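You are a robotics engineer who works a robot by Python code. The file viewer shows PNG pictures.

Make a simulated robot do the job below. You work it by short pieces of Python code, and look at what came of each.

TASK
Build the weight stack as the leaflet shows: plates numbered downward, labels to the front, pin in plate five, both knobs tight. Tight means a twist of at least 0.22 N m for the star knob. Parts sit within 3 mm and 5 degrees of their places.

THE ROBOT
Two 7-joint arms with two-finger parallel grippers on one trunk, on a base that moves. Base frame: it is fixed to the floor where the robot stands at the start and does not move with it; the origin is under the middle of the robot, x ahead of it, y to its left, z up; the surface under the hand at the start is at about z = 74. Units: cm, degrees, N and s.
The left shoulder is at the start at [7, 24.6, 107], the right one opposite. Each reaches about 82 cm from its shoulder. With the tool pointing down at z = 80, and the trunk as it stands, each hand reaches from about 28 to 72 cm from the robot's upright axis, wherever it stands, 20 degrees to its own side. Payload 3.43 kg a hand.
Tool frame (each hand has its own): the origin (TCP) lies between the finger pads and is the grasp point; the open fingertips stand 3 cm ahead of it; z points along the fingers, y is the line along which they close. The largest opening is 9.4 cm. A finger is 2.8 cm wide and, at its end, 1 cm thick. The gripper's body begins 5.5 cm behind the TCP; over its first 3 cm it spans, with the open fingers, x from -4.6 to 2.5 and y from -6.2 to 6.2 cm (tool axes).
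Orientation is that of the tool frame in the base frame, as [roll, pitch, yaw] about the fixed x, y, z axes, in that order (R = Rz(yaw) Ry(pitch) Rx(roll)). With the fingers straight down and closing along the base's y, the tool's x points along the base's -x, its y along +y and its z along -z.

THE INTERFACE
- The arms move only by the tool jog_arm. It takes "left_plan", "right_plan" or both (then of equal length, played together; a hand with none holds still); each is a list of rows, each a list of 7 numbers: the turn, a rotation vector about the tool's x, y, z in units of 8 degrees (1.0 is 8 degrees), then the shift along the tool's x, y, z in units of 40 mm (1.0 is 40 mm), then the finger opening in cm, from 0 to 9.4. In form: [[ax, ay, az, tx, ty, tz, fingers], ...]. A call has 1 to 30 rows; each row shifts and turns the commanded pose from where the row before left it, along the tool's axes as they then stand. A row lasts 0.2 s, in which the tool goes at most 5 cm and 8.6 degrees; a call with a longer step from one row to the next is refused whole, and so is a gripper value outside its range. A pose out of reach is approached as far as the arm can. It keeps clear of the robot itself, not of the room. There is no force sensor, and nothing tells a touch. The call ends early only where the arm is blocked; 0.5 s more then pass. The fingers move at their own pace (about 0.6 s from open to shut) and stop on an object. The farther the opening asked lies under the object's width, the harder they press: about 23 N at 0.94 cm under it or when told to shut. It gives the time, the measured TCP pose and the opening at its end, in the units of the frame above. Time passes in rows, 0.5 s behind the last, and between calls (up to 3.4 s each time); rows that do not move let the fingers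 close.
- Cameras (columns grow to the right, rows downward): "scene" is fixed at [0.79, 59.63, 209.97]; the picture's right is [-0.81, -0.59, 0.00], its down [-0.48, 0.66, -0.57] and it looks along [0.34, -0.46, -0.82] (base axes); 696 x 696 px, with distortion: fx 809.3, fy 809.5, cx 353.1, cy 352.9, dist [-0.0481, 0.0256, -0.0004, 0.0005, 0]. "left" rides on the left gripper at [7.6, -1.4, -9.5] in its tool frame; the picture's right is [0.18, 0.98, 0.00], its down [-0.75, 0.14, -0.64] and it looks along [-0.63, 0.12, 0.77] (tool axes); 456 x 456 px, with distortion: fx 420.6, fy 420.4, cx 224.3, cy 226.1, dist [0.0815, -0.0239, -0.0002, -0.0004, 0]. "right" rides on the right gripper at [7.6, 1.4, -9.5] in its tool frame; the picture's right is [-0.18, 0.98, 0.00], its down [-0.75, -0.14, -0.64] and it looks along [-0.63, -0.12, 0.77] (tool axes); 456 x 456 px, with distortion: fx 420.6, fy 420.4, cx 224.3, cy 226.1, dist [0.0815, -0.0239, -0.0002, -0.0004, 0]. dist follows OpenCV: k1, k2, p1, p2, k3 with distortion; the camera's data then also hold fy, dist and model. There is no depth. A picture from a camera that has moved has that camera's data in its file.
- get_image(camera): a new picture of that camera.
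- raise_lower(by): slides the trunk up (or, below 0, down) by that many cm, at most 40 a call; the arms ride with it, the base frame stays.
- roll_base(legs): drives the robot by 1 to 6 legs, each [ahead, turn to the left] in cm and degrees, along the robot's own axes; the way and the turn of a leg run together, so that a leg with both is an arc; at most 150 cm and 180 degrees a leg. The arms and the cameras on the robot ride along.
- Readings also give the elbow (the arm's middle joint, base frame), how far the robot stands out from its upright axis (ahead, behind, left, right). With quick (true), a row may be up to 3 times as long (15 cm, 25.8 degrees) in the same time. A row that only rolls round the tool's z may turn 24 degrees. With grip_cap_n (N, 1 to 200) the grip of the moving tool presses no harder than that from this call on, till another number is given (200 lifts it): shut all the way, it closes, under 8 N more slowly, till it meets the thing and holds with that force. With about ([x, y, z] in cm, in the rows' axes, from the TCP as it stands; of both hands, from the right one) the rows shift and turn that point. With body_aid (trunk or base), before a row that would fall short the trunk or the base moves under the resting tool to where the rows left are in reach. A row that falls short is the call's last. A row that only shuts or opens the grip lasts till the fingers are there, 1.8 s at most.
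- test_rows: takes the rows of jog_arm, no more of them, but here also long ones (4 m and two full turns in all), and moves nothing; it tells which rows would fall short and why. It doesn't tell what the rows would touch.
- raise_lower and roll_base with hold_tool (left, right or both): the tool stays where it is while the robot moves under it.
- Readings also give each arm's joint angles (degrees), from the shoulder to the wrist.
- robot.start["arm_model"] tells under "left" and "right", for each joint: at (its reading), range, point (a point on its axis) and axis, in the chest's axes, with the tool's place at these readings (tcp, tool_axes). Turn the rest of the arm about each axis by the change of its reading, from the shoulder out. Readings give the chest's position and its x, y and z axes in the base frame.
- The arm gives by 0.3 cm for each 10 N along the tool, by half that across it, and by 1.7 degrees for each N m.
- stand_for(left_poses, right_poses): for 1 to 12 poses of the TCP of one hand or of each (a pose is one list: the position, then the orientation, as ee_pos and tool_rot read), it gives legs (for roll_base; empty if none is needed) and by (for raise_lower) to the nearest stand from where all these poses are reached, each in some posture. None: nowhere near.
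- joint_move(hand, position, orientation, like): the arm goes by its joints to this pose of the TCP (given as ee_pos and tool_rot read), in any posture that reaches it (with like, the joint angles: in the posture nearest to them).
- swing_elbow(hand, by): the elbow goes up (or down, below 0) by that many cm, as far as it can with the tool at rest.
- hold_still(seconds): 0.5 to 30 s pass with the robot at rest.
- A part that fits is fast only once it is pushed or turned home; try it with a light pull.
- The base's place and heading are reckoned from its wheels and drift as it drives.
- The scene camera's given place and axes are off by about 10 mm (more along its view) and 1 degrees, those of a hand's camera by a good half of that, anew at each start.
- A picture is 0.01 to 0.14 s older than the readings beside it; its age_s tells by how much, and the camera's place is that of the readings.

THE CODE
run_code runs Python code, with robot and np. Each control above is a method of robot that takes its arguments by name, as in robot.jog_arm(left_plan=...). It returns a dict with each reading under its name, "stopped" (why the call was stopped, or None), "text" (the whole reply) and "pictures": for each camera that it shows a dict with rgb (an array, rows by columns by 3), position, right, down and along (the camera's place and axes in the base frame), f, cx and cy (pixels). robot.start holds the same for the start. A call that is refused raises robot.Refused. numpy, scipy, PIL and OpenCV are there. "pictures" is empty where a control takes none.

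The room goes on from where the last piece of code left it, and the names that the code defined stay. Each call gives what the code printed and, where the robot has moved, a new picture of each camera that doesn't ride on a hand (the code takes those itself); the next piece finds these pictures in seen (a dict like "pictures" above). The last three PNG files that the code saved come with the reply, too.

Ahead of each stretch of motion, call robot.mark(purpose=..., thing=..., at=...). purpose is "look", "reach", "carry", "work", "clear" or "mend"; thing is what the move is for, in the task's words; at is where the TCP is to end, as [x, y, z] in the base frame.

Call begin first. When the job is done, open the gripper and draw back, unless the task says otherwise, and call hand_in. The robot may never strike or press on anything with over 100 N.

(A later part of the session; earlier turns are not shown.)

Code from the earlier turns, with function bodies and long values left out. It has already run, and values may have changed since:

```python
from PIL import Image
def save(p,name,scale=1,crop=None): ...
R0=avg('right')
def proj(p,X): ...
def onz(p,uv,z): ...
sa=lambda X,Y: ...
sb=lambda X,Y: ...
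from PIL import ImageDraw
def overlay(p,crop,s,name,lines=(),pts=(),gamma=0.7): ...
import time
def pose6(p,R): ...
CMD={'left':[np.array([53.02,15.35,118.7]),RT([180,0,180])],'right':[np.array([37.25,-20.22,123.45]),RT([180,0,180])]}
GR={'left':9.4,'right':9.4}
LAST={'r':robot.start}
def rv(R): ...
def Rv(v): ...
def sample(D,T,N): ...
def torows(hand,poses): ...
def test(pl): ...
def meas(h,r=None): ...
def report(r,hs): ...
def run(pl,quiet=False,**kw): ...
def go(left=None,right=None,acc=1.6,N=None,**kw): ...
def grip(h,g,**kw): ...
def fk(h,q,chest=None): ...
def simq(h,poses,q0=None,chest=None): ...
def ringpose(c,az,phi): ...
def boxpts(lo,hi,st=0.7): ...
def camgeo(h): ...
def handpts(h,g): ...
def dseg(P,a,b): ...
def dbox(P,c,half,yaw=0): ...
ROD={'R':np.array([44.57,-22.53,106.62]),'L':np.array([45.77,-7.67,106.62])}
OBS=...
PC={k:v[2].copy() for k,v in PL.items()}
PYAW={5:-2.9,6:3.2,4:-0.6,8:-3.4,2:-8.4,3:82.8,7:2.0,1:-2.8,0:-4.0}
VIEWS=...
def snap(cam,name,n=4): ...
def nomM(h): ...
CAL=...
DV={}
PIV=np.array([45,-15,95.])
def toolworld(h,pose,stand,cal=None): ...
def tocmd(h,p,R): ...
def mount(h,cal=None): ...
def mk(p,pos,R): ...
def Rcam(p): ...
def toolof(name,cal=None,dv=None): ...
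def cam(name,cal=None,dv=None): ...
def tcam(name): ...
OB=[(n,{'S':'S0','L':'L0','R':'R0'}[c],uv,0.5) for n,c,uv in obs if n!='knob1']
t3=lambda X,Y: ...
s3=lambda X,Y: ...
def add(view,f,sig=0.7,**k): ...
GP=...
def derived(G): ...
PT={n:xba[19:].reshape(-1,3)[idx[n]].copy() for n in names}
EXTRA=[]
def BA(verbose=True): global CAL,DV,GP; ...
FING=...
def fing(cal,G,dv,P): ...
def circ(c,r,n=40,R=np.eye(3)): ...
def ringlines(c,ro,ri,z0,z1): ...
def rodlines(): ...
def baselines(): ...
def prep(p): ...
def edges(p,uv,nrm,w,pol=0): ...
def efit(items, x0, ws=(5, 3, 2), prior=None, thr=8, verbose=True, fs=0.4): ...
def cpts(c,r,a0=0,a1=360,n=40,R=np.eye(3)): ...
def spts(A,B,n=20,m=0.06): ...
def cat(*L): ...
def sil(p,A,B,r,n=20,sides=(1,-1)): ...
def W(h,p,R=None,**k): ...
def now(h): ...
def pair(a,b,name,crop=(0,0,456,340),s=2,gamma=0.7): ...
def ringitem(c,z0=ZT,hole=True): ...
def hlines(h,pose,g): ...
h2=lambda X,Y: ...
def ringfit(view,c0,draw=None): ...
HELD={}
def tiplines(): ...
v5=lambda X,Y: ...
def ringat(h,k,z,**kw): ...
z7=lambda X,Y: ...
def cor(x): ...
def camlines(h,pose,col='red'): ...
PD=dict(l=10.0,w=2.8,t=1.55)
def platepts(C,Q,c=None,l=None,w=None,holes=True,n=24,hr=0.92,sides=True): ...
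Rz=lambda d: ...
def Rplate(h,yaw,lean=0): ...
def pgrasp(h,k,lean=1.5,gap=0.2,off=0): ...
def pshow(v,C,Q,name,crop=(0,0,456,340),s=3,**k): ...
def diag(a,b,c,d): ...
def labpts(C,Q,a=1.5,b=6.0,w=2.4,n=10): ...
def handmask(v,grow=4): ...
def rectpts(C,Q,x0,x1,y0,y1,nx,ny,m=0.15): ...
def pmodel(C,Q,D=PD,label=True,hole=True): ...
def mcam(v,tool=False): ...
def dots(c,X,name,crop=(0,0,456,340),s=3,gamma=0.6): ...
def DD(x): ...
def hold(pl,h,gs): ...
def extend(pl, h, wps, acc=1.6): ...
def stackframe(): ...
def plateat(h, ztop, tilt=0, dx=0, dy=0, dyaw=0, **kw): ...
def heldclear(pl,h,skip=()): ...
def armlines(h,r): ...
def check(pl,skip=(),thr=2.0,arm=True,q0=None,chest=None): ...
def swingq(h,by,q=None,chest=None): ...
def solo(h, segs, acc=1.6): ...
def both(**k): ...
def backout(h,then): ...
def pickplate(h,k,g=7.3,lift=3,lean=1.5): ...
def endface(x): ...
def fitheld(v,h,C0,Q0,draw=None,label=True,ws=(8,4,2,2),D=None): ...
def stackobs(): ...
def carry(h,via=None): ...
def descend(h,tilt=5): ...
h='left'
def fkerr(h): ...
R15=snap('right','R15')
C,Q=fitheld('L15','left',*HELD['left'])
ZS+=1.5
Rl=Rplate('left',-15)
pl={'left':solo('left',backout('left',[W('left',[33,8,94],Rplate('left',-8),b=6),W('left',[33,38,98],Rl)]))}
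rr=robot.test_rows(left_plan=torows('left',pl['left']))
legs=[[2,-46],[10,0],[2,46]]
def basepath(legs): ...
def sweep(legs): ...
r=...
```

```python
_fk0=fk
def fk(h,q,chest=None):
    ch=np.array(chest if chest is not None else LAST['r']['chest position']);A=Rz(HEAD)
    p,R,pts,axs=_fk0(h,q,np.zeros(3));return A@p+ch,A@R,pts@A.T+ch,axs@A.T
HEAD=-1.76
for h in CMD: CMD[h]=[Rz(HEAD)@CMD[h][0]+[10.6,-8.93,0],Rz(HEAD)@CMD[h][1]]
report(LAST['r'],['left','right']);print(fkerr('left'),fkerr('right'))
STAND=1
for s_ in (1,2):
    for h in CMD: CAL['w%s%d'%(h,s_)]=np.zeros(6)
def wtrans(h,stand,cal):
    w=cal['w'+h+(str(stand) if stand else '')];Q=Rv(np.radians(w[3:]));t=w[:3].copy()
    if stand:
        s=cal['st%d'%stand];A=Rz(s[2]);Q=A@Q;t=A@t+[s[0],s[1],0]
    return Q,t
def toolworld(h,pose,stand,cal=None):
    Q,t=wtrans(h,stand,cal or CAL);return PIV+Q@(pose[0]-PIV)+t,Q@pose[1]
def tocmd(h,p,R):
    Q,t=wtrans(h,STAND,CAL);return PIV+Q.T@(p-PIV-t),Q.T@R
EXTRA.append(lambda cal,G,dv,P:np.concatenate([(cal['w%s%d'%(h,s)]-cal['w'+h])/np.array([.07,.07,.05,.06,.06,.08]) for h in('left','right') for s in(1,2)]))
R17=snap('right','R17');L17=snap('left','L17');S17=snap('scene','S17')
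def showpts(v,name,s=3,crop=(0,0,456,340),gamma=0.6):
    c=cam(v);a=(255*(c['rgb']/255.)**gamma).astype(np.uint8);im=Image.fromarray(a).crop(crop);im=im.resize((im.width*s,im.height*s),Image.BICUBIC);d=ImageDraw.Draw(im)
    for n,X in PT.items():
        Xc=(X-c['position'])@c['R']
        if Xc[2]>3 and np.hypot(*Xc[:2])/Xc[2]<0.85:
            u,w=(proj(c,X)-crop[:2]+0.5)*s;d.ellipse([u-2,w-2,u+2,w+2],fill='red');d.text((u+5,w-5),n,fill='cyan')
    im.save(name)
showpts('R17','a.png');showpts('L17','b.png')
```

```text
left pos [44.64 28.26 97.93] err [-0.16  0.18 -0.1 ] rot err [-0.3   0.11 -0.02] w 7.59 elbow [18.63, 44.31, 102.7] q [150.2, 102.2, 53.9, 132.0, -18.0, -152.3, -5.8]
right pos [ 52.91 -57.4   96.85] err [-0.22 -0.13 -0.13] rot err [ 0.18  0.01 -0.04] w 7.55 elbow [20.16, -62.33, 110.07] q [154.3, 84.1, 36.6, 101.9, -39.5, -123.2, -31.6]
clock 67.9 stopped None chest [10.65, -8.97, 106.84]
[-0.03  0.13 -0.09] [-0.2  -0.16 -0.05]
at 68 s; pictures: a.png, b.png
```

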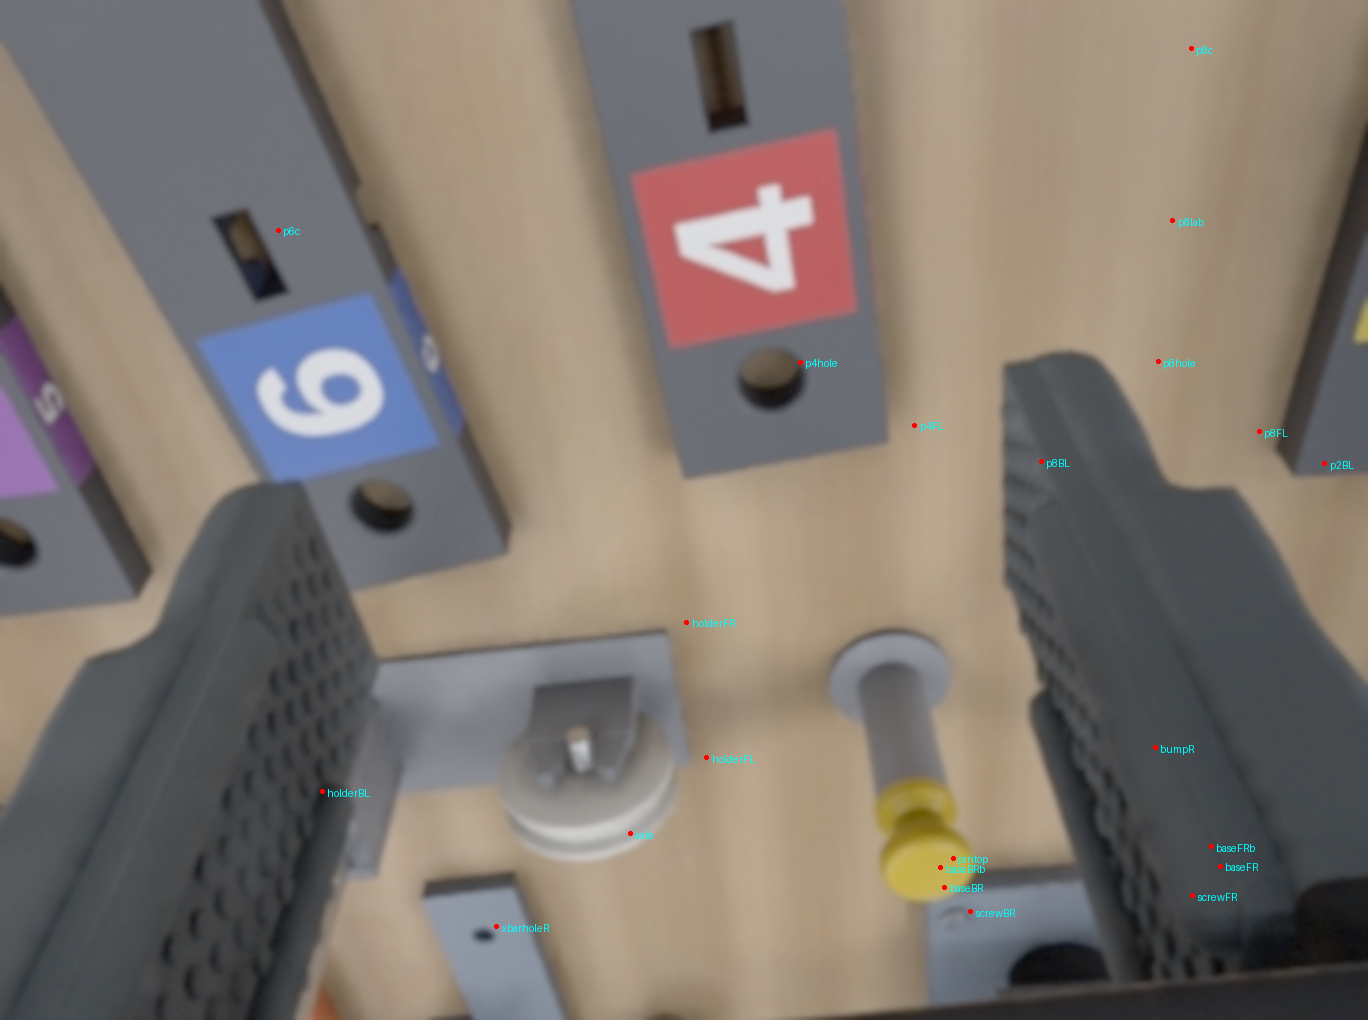

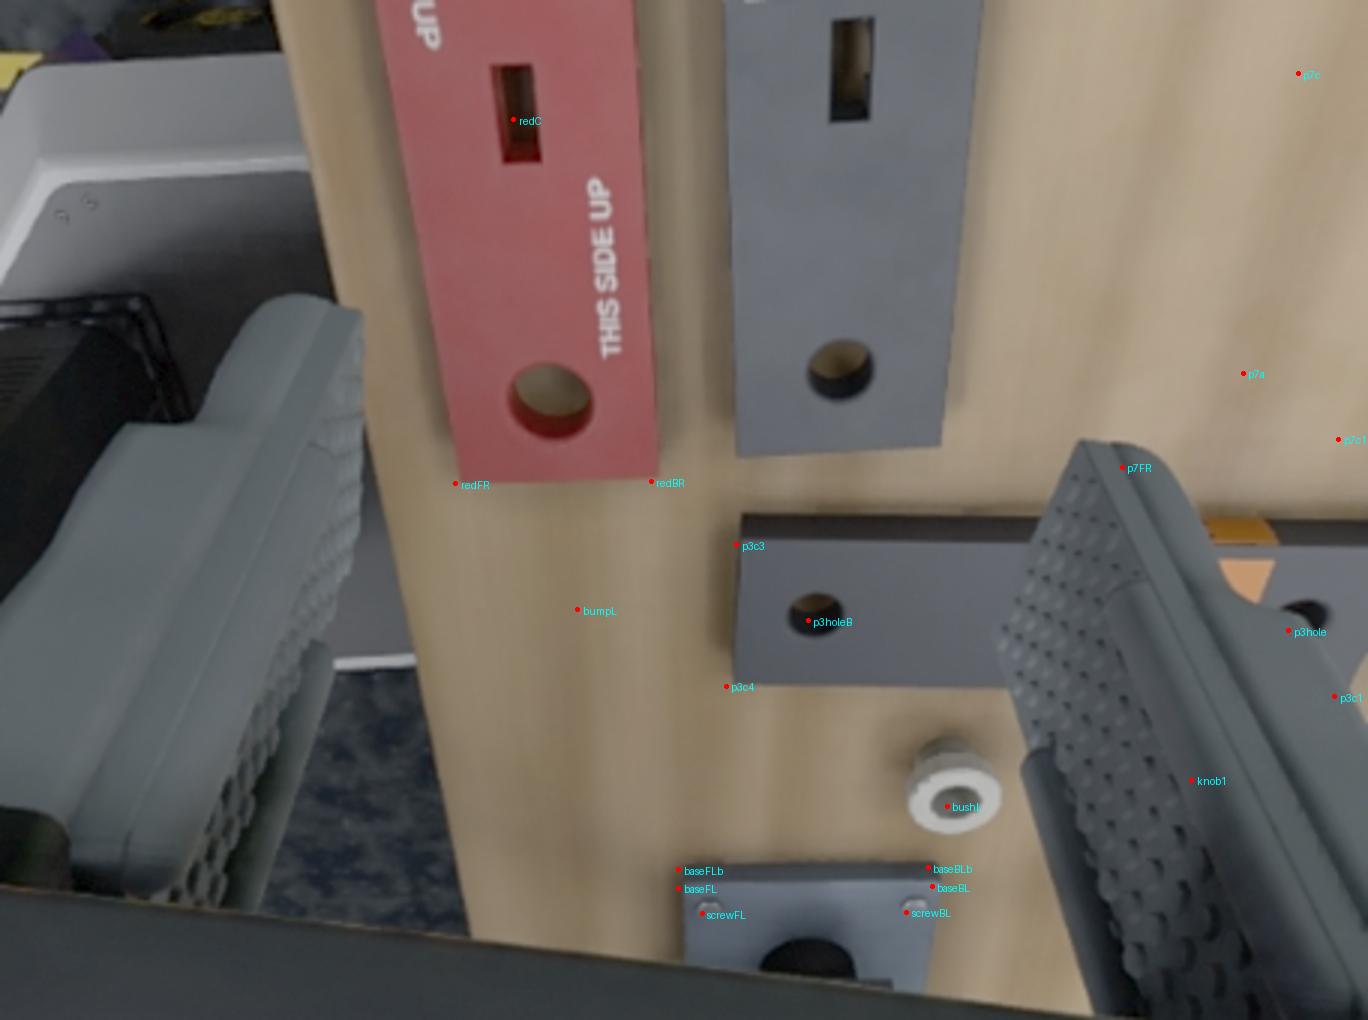

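```python
def ests(v):
    V=VIEWS[v];h=V['cam'];p,R=V['cmd'];s=1 if h=='right' else -1
    a=V['meas'][0]-p;b=V['p']['position']-p-R@[7.63,1.39*s,-9.48]
    pf,Rf,_,_=_fk0(h,V['q'],np.zeros(3));A=Rz(HEADS[V['stand']]);c=A@pf+V['chest']-p
    M=np.array([V['p']['right'],V['p']['down'],V['p']['along']]).T
    return a,b,c,np.degrees(rv(V['meas'][1]@R.T)),np.degrees(rv(Rcam({k:V['p'][k] for k in('right','down','along')})@(R@nomM(h)[1]).T)),np.degrees(rv(A@Rf@R.T))
HEADS={0:0,1:HEAD}
for h in('right','left'):
    for v,V in VIEWS.items():
        if V['cam']==h and 'q' in V: print(v.ljust(4),*ests(v))
```

```text
R1   [ 0.14 -0.01  0.08] [ 0.12 -0.02  0.03] [-0.02  0.01  0.02] [-0.   0.   0.2] [0.01 0.17 0.08] [-0.03  0.01  0.27]
R2   [ 0.08 -0.01  0.02] [-0.07  0.02 -0.02] [-0.06  0.01  0.06] [0.19 0.07 0.17] [-0.02  0.23  0.04] [0.14 0.08 0.15]
R3   [ 0.04 -0.23  0.14] [ 0.17 -0.11  0.02] [-0.01 -0.13  0.09] [0.19 0.07 0.17] [-0.02  0.16  0.08] [0.06 0.05 0.12]
R4   [0.17 0.23 0.07] [0.18 0.03 0.12] [0.16 0.24 0.14] [0.19 0.07 0.17] [0.04 0.18 0.03] [0.1  0.05 0.1 ]
R5   [-0.04  0.02  0.27] [ 0.09 -0.04  0.21] [-0.05  0.05  0.21] [ 0.2  -0.06  0.13] [ 0.13 -0.07 -0.04] [ 0.1  -0.1   0.09]
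R6   [0.15 0.03 0.14] [0.15 0.09 0.08] [0.04 0.09 0.05] [0.1  0.08 0.17] [0.15 0.24 0.12] [0.1  0.1  0.19]
R7   [0.14 0.02 0.14] [ 0.14 -0.13  0.04] [0.16 0.06 0.16] [ 0.09 -0.3   0.03] [ 0.19 -0.24 -0.08] [ 0.2  -0.24  0.06]
R8   [ 0.04 -0.01  0.05] [ 0.06 -0.08 -0.09] [ 0.08 -0.02  0.16] [ 0.08 -0.09  0.08] [ 0.16 -0.01 -0.14] [ 0.08 -0.1   0.02]
R9   [ 0.07  0.18 -0.12] [-0.02  0.23 -0.08] [0.12 0.09 0.21] [ 0.02 -0.08 -0.04] [-0.02 -0.2  -0.14] [-0.   -0.3  -0.06]
R10  [ 0.1   0.   -0.06] [0.13 0.15 0.17] [0.09 0.1  0.  ] [-0.    0.28  0.06] [ 0.04  0.12 -0.14] [-0.09  0.14  0.07]
R11  [-0.06  0.02  0.29] [-0.02  0.03  0.31] [ 0.12 -0.01  0.26] [ 0.09  0.17 -0.04] [ 0.09  0.18 -0.18] [0.12 0.22 0.06]
R12  [-0.18 -0.14 -0.09] [-0.11 -0.02 -0.28] [-0.17 -0.04 -0.07] [-0.02  0.02  0.  ] [ 0.13  0.   -0.28] [ 0.15 -0.08  0.01]
R14  [-0.1  -0.21 -0.22] [-0.05 -0.2  -0.3 ] [-0.03 -0.22 -0.04] [0.08 0.02 0.  ] [ 0.17  0.05 -0.11] [ 0.16 -0.08  0.03]
R15  [-0.15 -0.22 -0.2 ] [-0.05 -0.24 -0.21] [-0.01 -0.23  0.05] [0.08 0.02 0.  ] [ 0.2  -0.   -0.09] [ 0.13 -0.15  0.01]
R16  [-0.23 -0.13 -0.06] [-0.28 -0.13 -0.25] [-0.25 -0.05 -0.02] [ 0.08 -0.08  0.  ] [ 0.12  0.01 -0.11] [ 0.12 -0.08  0.05]
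R17  [-0.22 -0.13 -0.13] [-0.23 -0.07 -0.12] [-0.2  -0.16 -0.05] [ 0.18  0.01 -0.04] [ 0.22 -0.03 -0.2 ] [ 0.22 -0.09 -0.  ]
L1   [-0.09 -0.08  0.12] [ 0.11 -0.05 -0.02] [-0.09 -0.07  0.12] [-0.1  -0.07 -0.03] [0.   0.12 0.02] [-0.04 -0.09 -0.17]
L2   [-0.02 -0.1  -0.08] [ 0.01 -0.15 -0.1 ] [-0.13 -0.08 -0.08] [-0.09  0.2   0.39] [-0.13  0.46  0.31] [-0.06  0.25  0.19]
L3   [ 0.06  0.1  -0.  ] [0.18 0.   0.13] [-0.06  0.07  0.01] [ 0.01 -0.07 -0.02] [0.02 0.11 0.02] [-0.04 -0.03 -0.04]
L4   [ 0.02 -0.13  0.01] [-0.03 -0.12  0.02] [-0.03 -0.17  0.05] [ 0.01 -0.07  0.08] [-0.1   0.06  0.07] [-0.06 -0.02 -0.1 ]
L5   [ 0.04  0.01 -0.07] [-0.06 -0.07  0.03] [-0.01 -0.04  0.1 ] [-0.01 -0.07  0.09] [-0.01  0.1   0.  ] [-0.09  0.03 -0.08]
L6   [ 0.07 -0.24 -0.16] [ 0.09 -0.03 -0.07] [-0.17 -0.07 -0.07] [-0.01 -0.07 -0.01] [0.03 0.17 0.03] [-0.09  0.05 -0.15]
L7   [-0.    0.03 -0.02] [ 0.17 -0.04 -0.11] [ 0.01  0.04 -0.12] [-0.22  0.29 -0.14] [-0.19  0.21 -0.04] [-0.13  0.29 -0.22]
L12  [ 0.   -0.19 -0.03] [ 0.09  0.03 -0.05] [-0.11 -0.06  0.02] [-0.34  0.19 -0.15] [-0.31  0.23  0.01] [-0.33  0.13 -0.09]
L13  [-0.06 -0.09  0.19] [0.02 0.02 0.12] [-0.09 -0.06  0.12] [-0.33 -0.02 -0.01] [-0.21 -0.02  0.1 ] [-0.27 -0.04 -0.01]
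L14  [-0.02 -0.04  0.28] [-0.02  0.17  0.2 ] [ 0.05 -0.01  0.35] [-0.22  0.1   0.01] [-0.17  0.04  0.17] [-0.37  0.03  0.05]
L15  [0.04 0.07 0.16] [0.13 0.1  0.2 ] [0.08 0.04 0.21] [-0.09  0.39  0.11] [-0.22  0.41  0.12] [-0.24  0.37 -0.03]
L17  [-0.16  0.18 -0.1 ] [ 0.16  0.17 -0.08] [-0.03  0.13 -0.09] [-0.3   0.11 -0.02] [-0.29  0.15  0.13] [-0.23  0.12 -0.03]
at 68 s; pictures: none, as the robot has not moved
```

```python
BIAS={}
for h in('right','left'):
    E=np.array([ests(v) for v,V in VIEWS.items() if V['cam']==h and 'q' in V]);m=E.mean(0);BIAS[h]=np.array([m[0]*0,m[1]-m[0],m[2]-m[0],m[3]*0,m[4]-m[3],m[5]-m[3]]);print(h,BIAS[h],(E-BIAS[h])[:,:3].std(1,ddof=1).mean(),(E-BIAS[h])[:,3:].std(1,ddof=1).mean())
def setest(v):
    V=VIEWS[v];h=V['cam']
    if 'q' in V:
        E=np.array(ests(v))-BIAS[h];V['est']=(V['cmd'][0]+E[:3].mean(0),Rv(np.radians(E[3:].mean(0)))@V['cmd'][1])
    else:
        s=1 if h=='right' else -1;p,R=V['meas'];V['est']=((p+V['p']['position']-R@[7.63,1.39*s,-9.48]+V['cmd'][0])/3,R)
for v,V in VIEWS.items():
    if V['cam']!='scene': setest(v)
_snap=snap
def snap(cam,name,n=4):
    p=_snap(cam,name,n)
    if cam!='scene': setest(name)
    return p
def toolof(name,cal=None,dv=None):
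    V=VIEWS[name];p,R=toolworld(V['cam'],V['est'],V.get('stand',0),cal);d=(dv if dv is not None else DV).get(name)
    if d is not None: p=p+d[:3];R=Rv(np.radians(d[3:]))@R
    return p,R
EXTRA[-1]=lambda cal,G,dv,P:np.concatenate([cal['w'+h+s]/0.02 for h in('left','right') for s in('','1','2')])
add('R17',t3,0.7,p6c=diag((212,218),(247,208),(289,293),(255,301)),p4hole=(771,377),p4FL=(889,441),p2BL=(1296,474),holderFR=(667,631),pintop=(926,868),xbarholeR=(484,934),screwBR=(954,920),p4c=diag((690,30),(733,20),(749,125),(710,133)),p6hole=(382,504))
add('S0',sa,0.4,p4c=(1162,487),p6hole=(769,495))
add('L17',t3,0.7,redC=diag((490,65),(533,64),(543,161),(503,163)),redFR=(459,484),redBR=(660,478),p3c3=(741,540),p3c4=(732,685),p3holeB=(816,614),bushL=(956,802),baseFL=(683,882),baseBL=(940,879),screwFL=(709,910),screwBL=(915,908),p1c=diag((832,20),(876,16),(871,121),(829,123)),p1holeB=(841,370))
add('S0',sb,0.4,p1c=(600,920),p1holeB=(771,738))
for n in('p4c','p6hole','p1c','p1holeB'):
    o=[o for o in OB if o[0]==n and o[1]=='S0'][0];PT[n]=onz(cam('S0'),o[2],75.5)
t0=time.time();BA();print(time.time()-t0,PT['rodRtip'],PT['rodLtip'])
```

```text
right [[-0.   -0.    0.  ]
 [ 0.02  0.01 -0.04]
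 [ 0.    0.02  0.06]
 [ 0.    0.    0.  ]
 [ 0.    0.04 -0.14]
 [ 0.   -0.05  0.  ]] 0.05745289000575368 0.046068845663336494
left [[-0.   -0.    0.  ]
 [ 0.08  0.04 -0.  ]
 [-0.04  0.02  0.03]
 [-0.    0.    0.  ]
 [ 0.01  0.09  0.05]
 [-0.02  0.02 -0.08]] 0.05517882707367806 0.0512947900596787
cost 79.5 n 263
scene [-0.71  0.46 -0.27 -0.57 -0.04 -0.26] +- [0.24 0.27 0.16 0.09 0.08 0.06]
left [-0.42  0.23  0.09 -0.12  0.12 -0.44] +- [0.03 0.08 0.06 0.07 0.07 0.09]
right [ 0.2  -0.16 -0.19  0.11 -0.08 -0.17] +- [0.03 0.07 0.05 0.06 0.06 0.07]
wleft [-0.   -0.    0.01  0.    0.    0.  ] +- [0.02 0.02 0.02 0.02 0.02 0.02]
wright [-0.    0.   -0.01 -0.   -0.   -0.  ] +- [0.02 0.02 0.02 0.02 0.02 0.02]
st1 [-0.33 -0.17 -0.4 ] +- [0.05 0.06 0.09]
st2 [-0.  0.  0.] +- [1.5 1.5 1.5]
wleft1 [ 0. -0.  0. -0. -0.  0.] +- [0.02 0.02 0.02 0.02 0.02 0.02]
wright1 [-0.  0.  0. -0. -0. -0.] +- [0.02 0.02 0.02 0.02 0.02 0.02]
wleft2 [-0.  0. -0.  0.  0.  0.] +- [0.02 0.02 0.02 0.02 0.02 0.02]
wright2 [-0. -0. -0. -0.  0.  0.] +- [0.02 0.02 0.02 0.02 0.02 0.02]
{'zt': (74.28, 0.07), 'bx': (45.26, 0.03), 'by': (-14.8, 0.03), 'byaw': (-4.69, 0.08), 'bl': (12.4, 0.04), 'bw': (4.91, 0.02), 'bz': (75.24, 0.07), 'sl': (11.25, 0.04), 'sw': (4.0, 0.02), 'sz': (75.55, 0.07), 'rh': (7.47, 0.03), 'rz': (106.77, 0.08), 'pz': (75.69, 0.07), 'fx': (1.2, 0.08), 'fd': (0.16, 0.03), 'fz': (2.96, 0.09)}
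dv {'L0': array([-0.  , -0.  ,  0.  , -0.02,  0.01,  0.  ]), 'L1': array([ 0.  , -0.02,  0.03, -0.05, -0.01,  0.03]), 'L17': array([ 0.  , -0.  ,  0.  , -0.02, -0.01,  0.01]), 'L2': array([-0.01,  0.  , -0.01,  0.03, -0.01, -0.04]), 'L4': array([ 0.03, -0.  ,  0.02, -0.  , -0.01,  0.01]), 'L6': array([-0.01,  0.  ,  0.  ,  0.  ,  0.  ,  0.  ]), 'L7': array([-0.  ,  0.  , -0.01,  0.01,  0.01, -0.01]), 'R0': array([-0.  ,  0.01,  0.01, -0.01,  0.01, -0.02]), 'R1': array([ 0.02,  0.  ,  0.02,  0.03,  0.  , -0.  ]), 'R12': array([ 0.03,  0.03,  0.  ,  0.  , -0.03, -0.01]), 'R17': array([-0.  ,  0.  ,  0.  ,  0.  , -0.01,  0.01]), 'R4': array([-0.03, -0.  , -0.01, -0.05,  0.02,  0.  ]), 'R6': array([ 0.02, -0.02, -0.07,  0.01, -0.03,  0.02]), 'R7': array([-0.05, -0.01,  0.  ,  0.  ,  0.03,  0.02])}
big [('S0', 'p8BL', array([ 0.32, -1.33])), ('S0', 'p2BL', array([ 0.43, -1.2 ])), ('R0', 'baseBR', array([ 0.92, -0.13])), ('R1', 'baseFR', array([-0.51,  1.19])), ('L1', 'baseBLb', array([0.86, 1.02])), ('L1', 'pintop', array([-0.21, -1.27])), ('S1', 'baseFL', array([0.3 , 1.28])), ('S1', 'p2FL', array([1.07, 0.33])), ('L2', 'bushL', array([-1.08,  0.68])), ('L2', 'pintop', array([-0.23, -1.41])), ('R12', 'baseFRb', array([ 0.35, -1.03])), ('R6', 'baseFR', array([-0.95, -1.61])), ('L17', 'redBR', array([-0.92,  0.18]))]
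15.017401218414307 [ 44.64 -22.25 106.77] [ 45.87  -7.36 106.77]
at 68 s; pictures: none, as the robot has not moved
```

```python
ROD['R'][:]=PT['rodRtip'];ROD['L'][:]=PT['rodLtip'];ZT=74.18;ZP=75.69
c,yaw=stackframe()
for v,z in(('R12',79.3),('R16',80.8)):
    efit([(mcam(v),lambda x:endface([x[0],1.5,x[1]]))],[z,0],ws=(3,2),thr=4)
for v,z in(('S12',79.3),('S16',80.8),('S17',80.8)):
    efit([(cam(v),lambda x:pmodel(np.array([*c,x[0]]),Rz(yaw),hole=False))],[z],ws=(3,2))
def fitplate(k,views,ws=(4,2,2),freez=False):
    cs=[cam(v) if VIEWS[v]['cam']=='scene' else mcam(v) for v in views];D=dict(PD,hr=1.2) if k==0 else PD
    f=lambda x:pmodel(np.array([x[0],x[1],x[3] if freez else ZP]),Rz(x[2]),D,label=k!=0)
    print(k,end=' ');x=efit([(c,f) for c in cs],[*PC[k][:2],PYAW[k]]+([ZP] if freez else []),ws=ws)
    PC[k]=np.array([x[0],x[1],x[3] if freez else ZP]);PYAW[k]=x[2];return x
for k in(6,5,4,2): fitplate(k,['S16']);fitplate(k,['R17','S16'])
for k in(3,1,0): fitplate(k,['S13']);fitplate(k,['L17','S13'])
for v in('R7','L7'):
    k=8 if v=='R7' else 7;fitplate(k,[v],freez=True)
print(fitheld('R9','right',*HELD['right'])[0],fitheld('L13','left',*HELD['left'])[0])
```

```text
efit [79.37, 0.035] n [45] med 0.15
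efit [81.045, -0.014] n [38] med 0.22
efit [79.589] n [155] med 0.26
efit [81.0] n [154] med 0.19
efit [80.995] n [156] med 0.18
6 efit [63.169, -55.725, 3.088] n [205] med 0.31
6 efit [63.214, -55.687, 3.16] n [145, 199] med 0.29
5 efit [73.211, -56.79, -3.861] n [187] med 0.26
5 efit [73.225, -56.788, -3.906] n [29, 187] med 0.25
4 efit [51.171, -57.283, -1.072] n [200] med 0.22
4 efit [51.206, -57.207, -0.746] n [152, 191] med 0.22
2 efit [33.426, -53.159, -8.8] n [191] med 0.22
2 efit [33.424, -53.153, -8.743] n [11, 192] med 0.22
3 efit [54.296, 9.911, -97.246] n [196] med 0.15
3 efit [54.312, 9.915, -97.34] n [57, 195] med 0.17
1 efit [48.238, 26.671, -2.948] n [188] med 0.14
1 efit [48.242, 26.679, -2.892] n [103, 188] med 0.16
0 efit [40.39, 26.592, -4.137] n [164] med 0.13
0 efit [40.372, 26.593, -4.099] n [107, 164] med 0.21
8 efit [41.886, -55.163, -3.142, 75.648] n [162] med 0.12
7 efit [58.533, 25.527, 1.78, 75.608] n [135] med 0.14
efit [-0.076, 0.01, 1.665, -0.085, -0.166, 0.074] n [117] med 0.19
efit [-0.136, -0.0, 1.769, 0.029, -0.077, 0.009] n [90] med 0.2
[-0.08  0.01  1.66] [-0.14 -0.    1.77]
at 68 s; pictures: none, as the robot has not moved
```

```python
ZS=81.0;stackobs()
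def stackobs():
    c,yaw=stackframe();zs=ZS;OBS['stack']=lambda P:dbox(P,np.array([*c,(zs+74)/2]),np.array([2.9,10,(zs-74)/2]),yaw)
_check=check
def check(pl,**k):
    # obstacles are in world axes; plans are in the robot's reckoned axes
    global OBS
    O=OBS;Q,t=wtrans('right',STAND,CAL);OBS={n:(lambda f:lambda P:f((P-PIV)@Q.T+PIV+t))(f) for n,f in O.items()}
    try: _check(pl,**k)
    finally: OBS=O
_hc=heldclear
def heldclear(pl,h,**k): _hc({h:[(*toolworld(h,(p,R),STAND),g) for p,R,g in pl[h]]},h,**k)
def trun(pl,**k):
    kw={h+'_plan':torows(h,ps[::-1][::int(np.ceil(len(ps)/30))][::-1]) for h,ps in pl.items()};t=robot.test_rows(**kw)['text']
    if 'every row' not in t: print('NOT RUN:',t);return None
    return run(pl,**k)
def pickplate(h,k,g=7.3,lift=3,lean=1.5,pre=None):
    p,R=pgrasp(h,k,lean)
    return [(pre or [])+[W(h,p+[0,0,4.5],R,g=g,b=3),W(h,p+[0,0,1.5],R,b=1,v=2.2),W(h,p,R,v=1.2)],(6.6,6.1,5.6,4.6,4.4,4.4),[W(h,p+[0,0,lift],R,v=1.3)]],p,R
def pick(h,k,name,other=None,**kw):
    segs,p,R=pickplate(h,k,**kw);OBS.pop('plate%d'%k,None);pl={h:solo(h,segs)}
    if other: pl=both(**pl,**other)
    check(pl,thr=1.5)
    robot.mark(purpose='reach',thing='plate %d'%k if k else 'top plate',at=p.tolist())
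    if trun(pl) is None: return
    snap(h,name);C0=R.T@(PC[k]-p);HELD[h]=fitheld(name,h,C0,R.T@Rz(PYAW[k]),'a.png',label=k!=0,D=dict(PD,hr=1.2) if k==0 else None);print('expected',C0)
h='right'
pick(h,6,'R18')
pl={h:solo(h,[carry(h)],acc=1.0)};heldclear(pl,h);check({h:solo(h,[carry(h),descend(h)],acc=1.0)},thr=3)
```

```text
right 19 rows; near: {('finger', 'table'): (0.15, 8)}
  q end [116.04  58.27  39.53  80.02 -49.23 -75.97 -62.39] elbow [ 32.27 -57.91 112.19] max ik err 0.01
right pos [ 63.76 -55.49  80.52] err [ 0.01 -0.1   0.07] rot err [0.19 0.21 0.14] w 5.78 elbow [32.41, -57.84, 112.4] q [116.2, 58.1, 39.2, 79.7, -48.6, -76.2, -62.8]
clock 73.5 stopped None chest [10.88, -9.02, 106.96]
efit [-0.415, 0.009, 1.835, -0.025, -0.884, -0.018] n [116] med 0.24
expected [-0.   -0.03  1.76]
held part near: {'stem': (1.67, 4), 'rodR': (0.63, 21), 'rodL': (0.63, 21)}
right 42 rows; near: {('body', 'rodL'): (2.51, 41), ('cam', 'rodR'): (0.52, 41), ('wrist', 'rodR'): (1.41, 39), ('fore', 'rodR'): (-0.18, 41), ('wrist', 'rodL'): (2.22, 41), ('finger', 'stack'): (0.33, 41)}
  q end [135.86  13.54  47.49 128.63 -56.35 -52.64  17.94] elbow [ 38.35 -39.16 126.15] max ik err 0.02
at 74 s; pictures: scene, a.png
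```

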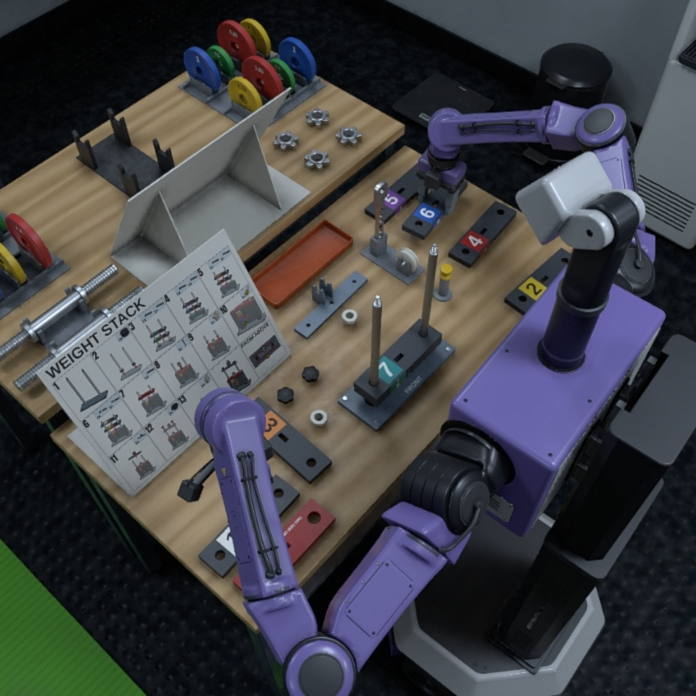

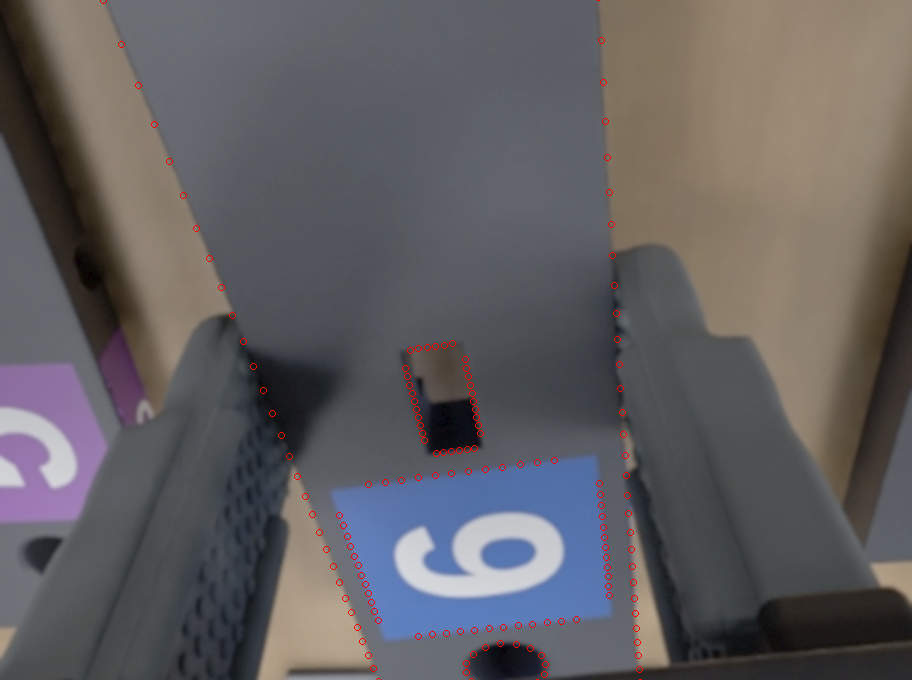

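```python
F2=[('right',7.59,-1,t3(379,662)),('right',6.0,-1,t3(439,655)),('left',7.62,1,t3(994,632)),('left',6.05,1,t3(934,610))]
FING+=[('right',7.59,t3(301,482),t3(1000,367)),('left',7.62,t3(361,310),t3(1082,440))]
def fing2(cal,G,dv,P):
    e=[]
    for h,g,s,a in F2:
        c,M=mount(h,cal);e+=list((proj(mk(R0,c,M),np.array([-G['fx'],s*(g/2+G['fd']),G['fz']]))-a)/1.5)
    return e
print(np.array(fing2(CAL,GP,DV,PT))*1.5,np.array(fing(CAL,GP,DV,PT))*1.2)
def addheld(v,h,lift,slot,hole,HQ):
    n=v+'g';VIEWS[n]=dict(VIEWS[v]);p,R=VIEWS[v]['est'];VIEWS[n]['est']=(p-[0,0,lift-0.02],R);VIEWS[n]['loose']=1.6
    C,Q=HQ;c=tcam(v);OB.append((slot,n,tuple(proj(c,C)),0.7));OB.append((hole,n,tuple(proj(c,C+Q@[0,7.47*(1 if h=='right' else -1),0])),0.7))
addheld('R18','right',3,'p6c','p6hole',HELD['right'])
addheld('R8','right',3,'p8c','p8hole',fitheld('R8','right',np.array([-0.08,0,1.66]),HELD['right'][1]))
addheld('L12','left',3,'p7c','p7a',fitheld('L12','left',np.array([-0.1,0,1.75]),HELD['left'][1]))
EXTRA.insert(1,fing2)
BA();print(PT['rodRtip'],PT['rodLtip'],PT['p6c']);print(np.array(fing2(CAL,GP,DV,PT))*1.5,np.array(fing(CAL,GP,DV,PT))*1.2)
HELD['right']=fitheld('R18','right',*HELD['right']);print(fitheld('R9','right',np.array([-0.08,0,1.66]),HELD['right'][1])[0])
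```

```text
[-3.6  -6.1  -3.19 -6.7   3.63 -7.28  3.18 -3.16] [ 0.1  -0.15  0.2  -0.2   0.55 -0.27  0.26 -1.61  0.13 -0.06 -0.47  1.33 -0.82  1.23 -0.01 -0.54 -1.46 -0.65  1.61 -0.89 -0.9   0.07  0.32  0.02
 -0.01  1.89 -0.47]
efit [-0.06, 0.011, 1.644, -0.023, -0.36, 0.017] n [119] med 0.22
efit [-0.118, 0.001, 1.734, 0.037, 0.087, 0.017] n [93] med 0.23
cost 90.3 n 291
scene [-0.76  0.55 -0.29 -0.55 -0.03 -0.26] +- [0.23 0.26 0.15 0.09 0.08 0.06]
left [-0.39  0.13  0.11 -0.16  0.11 -0.46] +- [0.02 0.05 0.05 0.06 0.07 0.09]
right [ 0.17 -0.26 -0.18  0.06 -0.07 -0.17] +- [0.02 0.05 0.04 0.06 0.06 0.06]
wleft [-0.   -0.    0.01  0.    0.    0.  ] +- [0.02 0.02 0.02 0.02 0.02 0.02]
wright [ 0.    0.   -0.   -0.01  0.   -0.  ] +- [0.02 0.02 0.02 0.02 0.02 0.02]
st1 [-0.35 -0.22 -0.4 ] +- [0.05 0.06 0.08]
st2 [0. 0. 0.] +- [1.5 1.5 1.5]
wleft1 [ 0.  0. -0. -0. -0.  0.] +- [0.02 0.02 0.02 0.02 0.02 0.02]
wright1 [-0.   -0.   -0.01  0.    0.   -0.  ] +- [0.02 0.02 0.02 0.02 0.02 0.02]
wleft2 [ 0.  0.  0.  0. -0.  0.] +- [0.02 0.02 0.02 0.02 0.02 0.02]
wright2 [-0.  0.  0. -0. -0.  0.] +- [0.02 0.02 0.02 0.02 0.02 0.02]
{'zt': (74.21, 0.06), 'bx': (45.26, 0.02), 'by': (-14.81, 0.03), 'byaw': (-4.68, 0.07), 'bl': (12.41, 0.04), 'bw': (4.9, 0.02), 'bz': (75.16, 0.05), 'sl': (11.26, 0.04), 'sw': (4.0, 0.02), 'sz': (75.48, 0.05), 'rh': (7.48, 0.02), 'rz': (106.68, 0.05), 'pz': (75.62, 0.05), 'fx': (1.32, 0.02), 'fd': (0.1, 0.02), 'fz': (2.9, 0.08)}
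dv {'L0': array([ 0.  , -0.  ,  0.01, -0.01, -0.02,  0.  ]), 'L1': array([ 0.  , -0.02,  0.03, -0.03, -0.02,  0.03]), 'L12g': array([ 0.01,  0.02,  0.01, -0.02, -0.  ,  0.  ]), 'L17': array([ 0.  ,  0.  , -0.  , -0.  , -0.01,  0.01]), 'L2': array([-0.01,  0.  , -0.  ,  0.03, -0.01, -0.04]), 'L4': array([ 0.02,  0.  ,  0.01,  0.01, -0.01,  0.02]), 'L6': array([-0.02,  0.  ,  0.01,  0.  ,  0.01,  0.  ]), 'L7': array([-0.01, -0.01, -0.01,  0.01,  0.01, -0.02]), 'R0': array([ 0.02,  0.01,  0.02, -0.01,  0.  , -0.02]), 'R1': array([ 0.02,  0.  ,  0.02,  0.02,  0.  , -0.  ]), 'R12': array([ 0.03,  0.04,  0.  ,  0.01, -0.03, -0.01]), 'R17': array([ 0.  ,  0.03,  0.01,  0.04, -0.02,  0.01]), 'R18g': array([-0.01, -0.09, -0.09, -0.04,  0.  ,  0.02]), 'R4': array([-0.03, -0.01, -0.02, -0.06,  0.02,  0.01]), 'R6': array([ 0.01, -0.02, -0.06,  0.01, -0.03,  0.01]), 'R7': array([-0.06, -0.01,  0.01,  0.01,  0.04,  0.01]), 'R8g': array([ 0.05,  0.02,  0.01, -0.01, -0.01,  0.02])}
big [('S0', 'p8BL', array([ 0.33, -1.34])), ('S0', 'p2BL', array([ 0.45, -1.22])), ('R0', 'baseBR', array([ 0.98, -0.18])), ('R0', 'p8FL', array([-0.92,  0.22])), ('R1', 'baseFR', array([-0.48,  1.2 ])), ('L1', 'baseBLb', array([0.83, 1.01])), ('L1', 'pintop', array([-0.22, -1.33])), ('S1', 'baseFL', array([0.29, 1.25])), ('S1', 'p2FL', array([1.07, 0.3 ])), ('L2', 'bushL', array([-1.07,  0.67])), ('L2', 'pintop', array([-0.23, -1.59])), ('R12', 'baseFRb', array([ 0.26, -1.01])), ('R12', 'bushR', array([-0.05, -0.92])), ('R6', 'baseFR', array([-0.7 , -1.57])), ('L17', 'redBR', array([-0.95,  0.16]))]
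[ 44.65 -22.27 106.68] [ 45.87  -7.36 106.68] [ 63.21 -55.7   75.62]
[-0.76 -0.3  -0.36 -0.88  0.66 -1.62  0.23  2.52] [ 0.76  0.01 -0.49  0.21  1.33 -0.31 -0.3  -1.85  0.29  0.17 -0.62  1.65 -0.59  1.08 -0.06 -0.68 -1.03 -0.45  1.17 -0.51 -0.38 -0.02 -0.   -0.18
  0.3   1.25 -1.15]
efit [-0.348, -0.007, 1.905, 0.002, 0.044, -0.002] n [117] med 0.25
efit [-0.008, -0.006, 1.735, 0.012, -0.377, 0.012] n [118] med 0.2
[-0.01 -0.01  1.73]
at 74 s; pictures: none, as the robot has not moved
```

```python
ROD['R'][:]=PT['rodRtip'];ROD['L'][:]=PT['rodLtip'];ZT=74.16;ZP=75.62;ZS=80.9;stackobs()
def carry(h,via=None):
    s=-1 if h=='right' else 1;p0=now(h)[0]
    return (via or [W(h,p0+[0,-3*s,12],b=8,v=3.8)])+[plateat(h,111.7,dy=21*s,dx=0,b=8,v=3.8),plateat(h,110.4,dy=3*s,b=2,v=3.2),plateat(h,109.2,v=2)]
def totop(h,name,via=None,k=1,crop=(340,190,480,340)):
    pl={h:solo(h,[carry(h,via)],acc=1.1)};heldclear(pl,h);check(pl)
    robot.mark(purpose='carry',thing='plate %d'%k if k else 'top plate',at=plateat(h,ZS+1.76,5)['p'].tolist())
    if trun(pl) is None: return
    snap(h,name);snap('scene',name+'s');D=dict(PD,hr=1.2) if k==0 else PD
    C,Q=fitheld(name,h,*HELD[h],label=k!=0,D=D);HELD[h]=(C,Q);t,R=toolof(name);Cw=t+R@C;Qw=R@Q;c,yaw=stackframe()
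    print('plate centre off',Cw[:2]-c,'z',round(Cw[2],2),'rot off',np.degrees(rv(Qw@Rz(-yaw))))
    cs=cam(name+'s');overlay(cs,crop,6,'b.png',[(circ(Cw+Qw@[0,s*7.47,0],D['hr']),'red') for s in(1,-1)]+[([Cw+Qw@[a*2.91,b*10,0] for a,b in((1,1),(1,-1),(-1,-1),(-1,1),(1,1))],'red')],gamma=0.6)
    return Cw,Qw
p0=now(h)[0]
Cw,Qw=totop(h,'R19',[W(h,p0+[-5,0,15],b=8,v=3.8)],6)
cs=cam('R19s');x=efit([(cs,lambda x:cat(rectpts(Cw+[x[0],x[1],0],Qw,-PD['lw'],PD['lw'],PD['la'],PD['lb'],12,12),cpts(Cw+[x[0],x[1],0]+Qw@[0,7.47,0],0.9)))],[0,0],ws=(2,1.5))
pl={h:solo(h,[descend(h)])}
for by in (0,3,5):
    q=swingq(h,by) if by else None;print(by,q);check(pl,q0=q,thr=3,skip=('stack','rodL'))
```

```text
held part near: {'rodR': (0.91, 21), 'rodL': (0.91, 21)}
right 22 rows; near: {}
  q end [157.05  25.04  62.46 109.32  -1.95 -99.63   7.99] elbow [ 28.72 -44.08 131.61] max ik err 0.01
right pos [ 45.4  -15.02 111.04] err [-0.15 -0.09 -0.07] rot err [ 0.07 -0.14 -0.04] w 5.78 elbow [32.18, -45.93, 127.97] q [144.7, 29.8, 75.4, 109.5, -7.4, -108.6, 20.6]
clock 78.8 stopped None chest [10.73, -8.75, 106.73]
efit [-0.363, -0.004, 1.931, 0.016, -0.312, 0.006] n [119] med 0.24
plate centre off [-0.15 -0.01] z 109.13 rot off [ 0.09 -0.54 -0.03]
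efit [0.052, -0.289] n [86] med 0.27
0 None
right 19 rows; near: {('cam', 'rodR'): (0.49, 12), ('wrist', 'rodR'): (1.45, 18), ('fore', 'rodR'): (-2.11, 18)}
  q end [119.65  25.63  59.6  128.47 -63.16 -73.09  28.14] elbow [ 41.02 -44.55 118.9 ] max ik err 0.02
3 [ 156.     26.1    63.9   109.5    -2.71 -100.65    9.46]
right 19 rows; near: {('cam', 'rodR'): (0.49, 12), ('wrist', 'rodR'): (1.45, 18), ('fore', 'rodR'): (-0.25, 18)}
  q end [135.16  14.92  48.02 128.47 -56.12 -54.24  17.75] elbow [ 38.32 -39.56 125.59] max ik err 0.02
5 [164.18  21.72  55.54 109.51   2.53 -95.55   0.57]
right 19 rows; near: {('cam', 'rodR'): (0.49, 12), ('wrist', 'rodR'): (1.45, 18), ('fore', 'rodR'): (1.21, 18)}
  q end [145.68   4.38  41.23 128.48 -44.52 -40.44   4.62] elbow [ 35.14 -34.4  129.45] max ik err 0.02
at 79 s; pictures: scene, b.png
```

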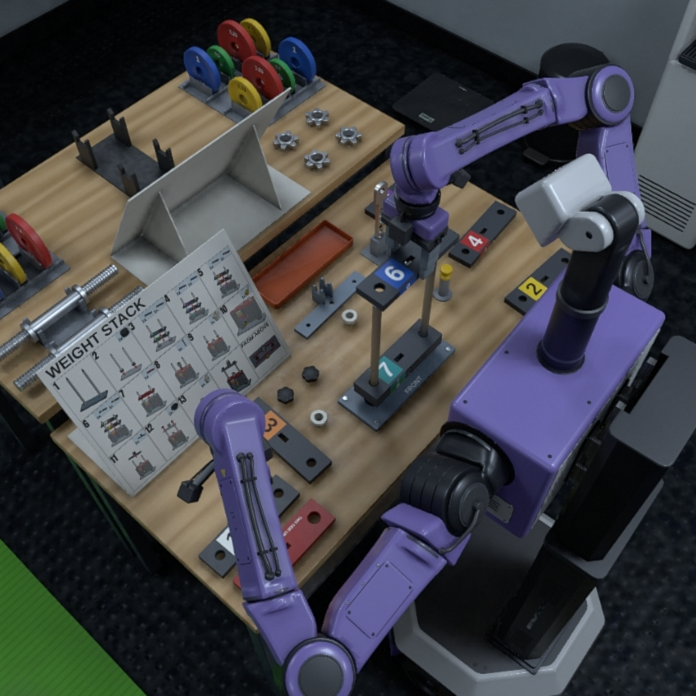

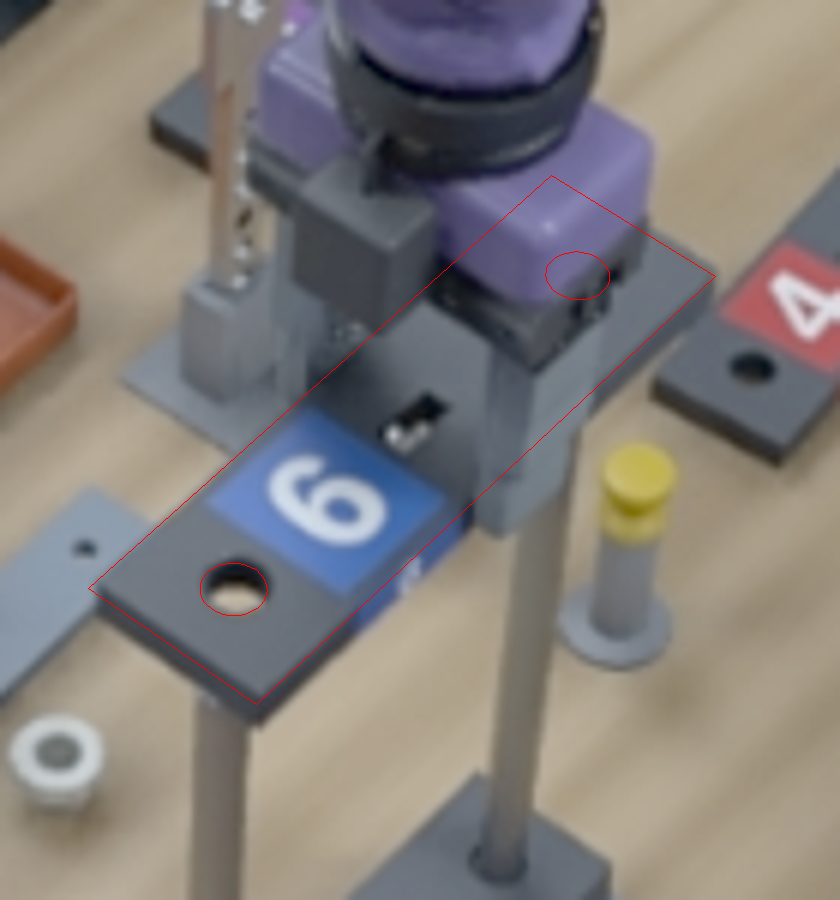

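```python
def scoff(sv,Cw,Qw):
    cs=cam(sv);return efit([(cs,lambda x:cat(rectpts(Cw+[x[0],x[1],0],Qw,-PD['lw'],PD['lw'],PD['la'],PD['lb'],12,12),cpts(Cw+[x[0],x[1],0]+Qw@[0,7.47,0],0.9)))],[0,0],ws=(2,1.5))
for v,sv in(('R9','S9'),('R10','S10')):
    C,Q=fitheld(v,'right',np.array([0,0,1.73]),HELD['right'][1]);t,R=toolof(v);print('plate8 off',(t+R@C)[:2]-stackframe()[0]);scoff(sv,t+R@C,R@Q)
showpts('R19','a.png');showpts('R9','b.png')
```

```text
efit [-0.008, -0.006, 1.735, 0.006, -0.076, 0.006] n [118] med 0.19
plate8 off [0.02 0.23]
efit [0.123, -0.208] n [86] med 0.28
efit [0.007, -0.005, 1.735, 0.007, -0.094, -0.001] n [116] med 0.17
plate8 off [-0.01  0.12]
efit [-0.021, -0.264] n [58] med 0.19
at 79 s; pictures: a.png, b.png
```

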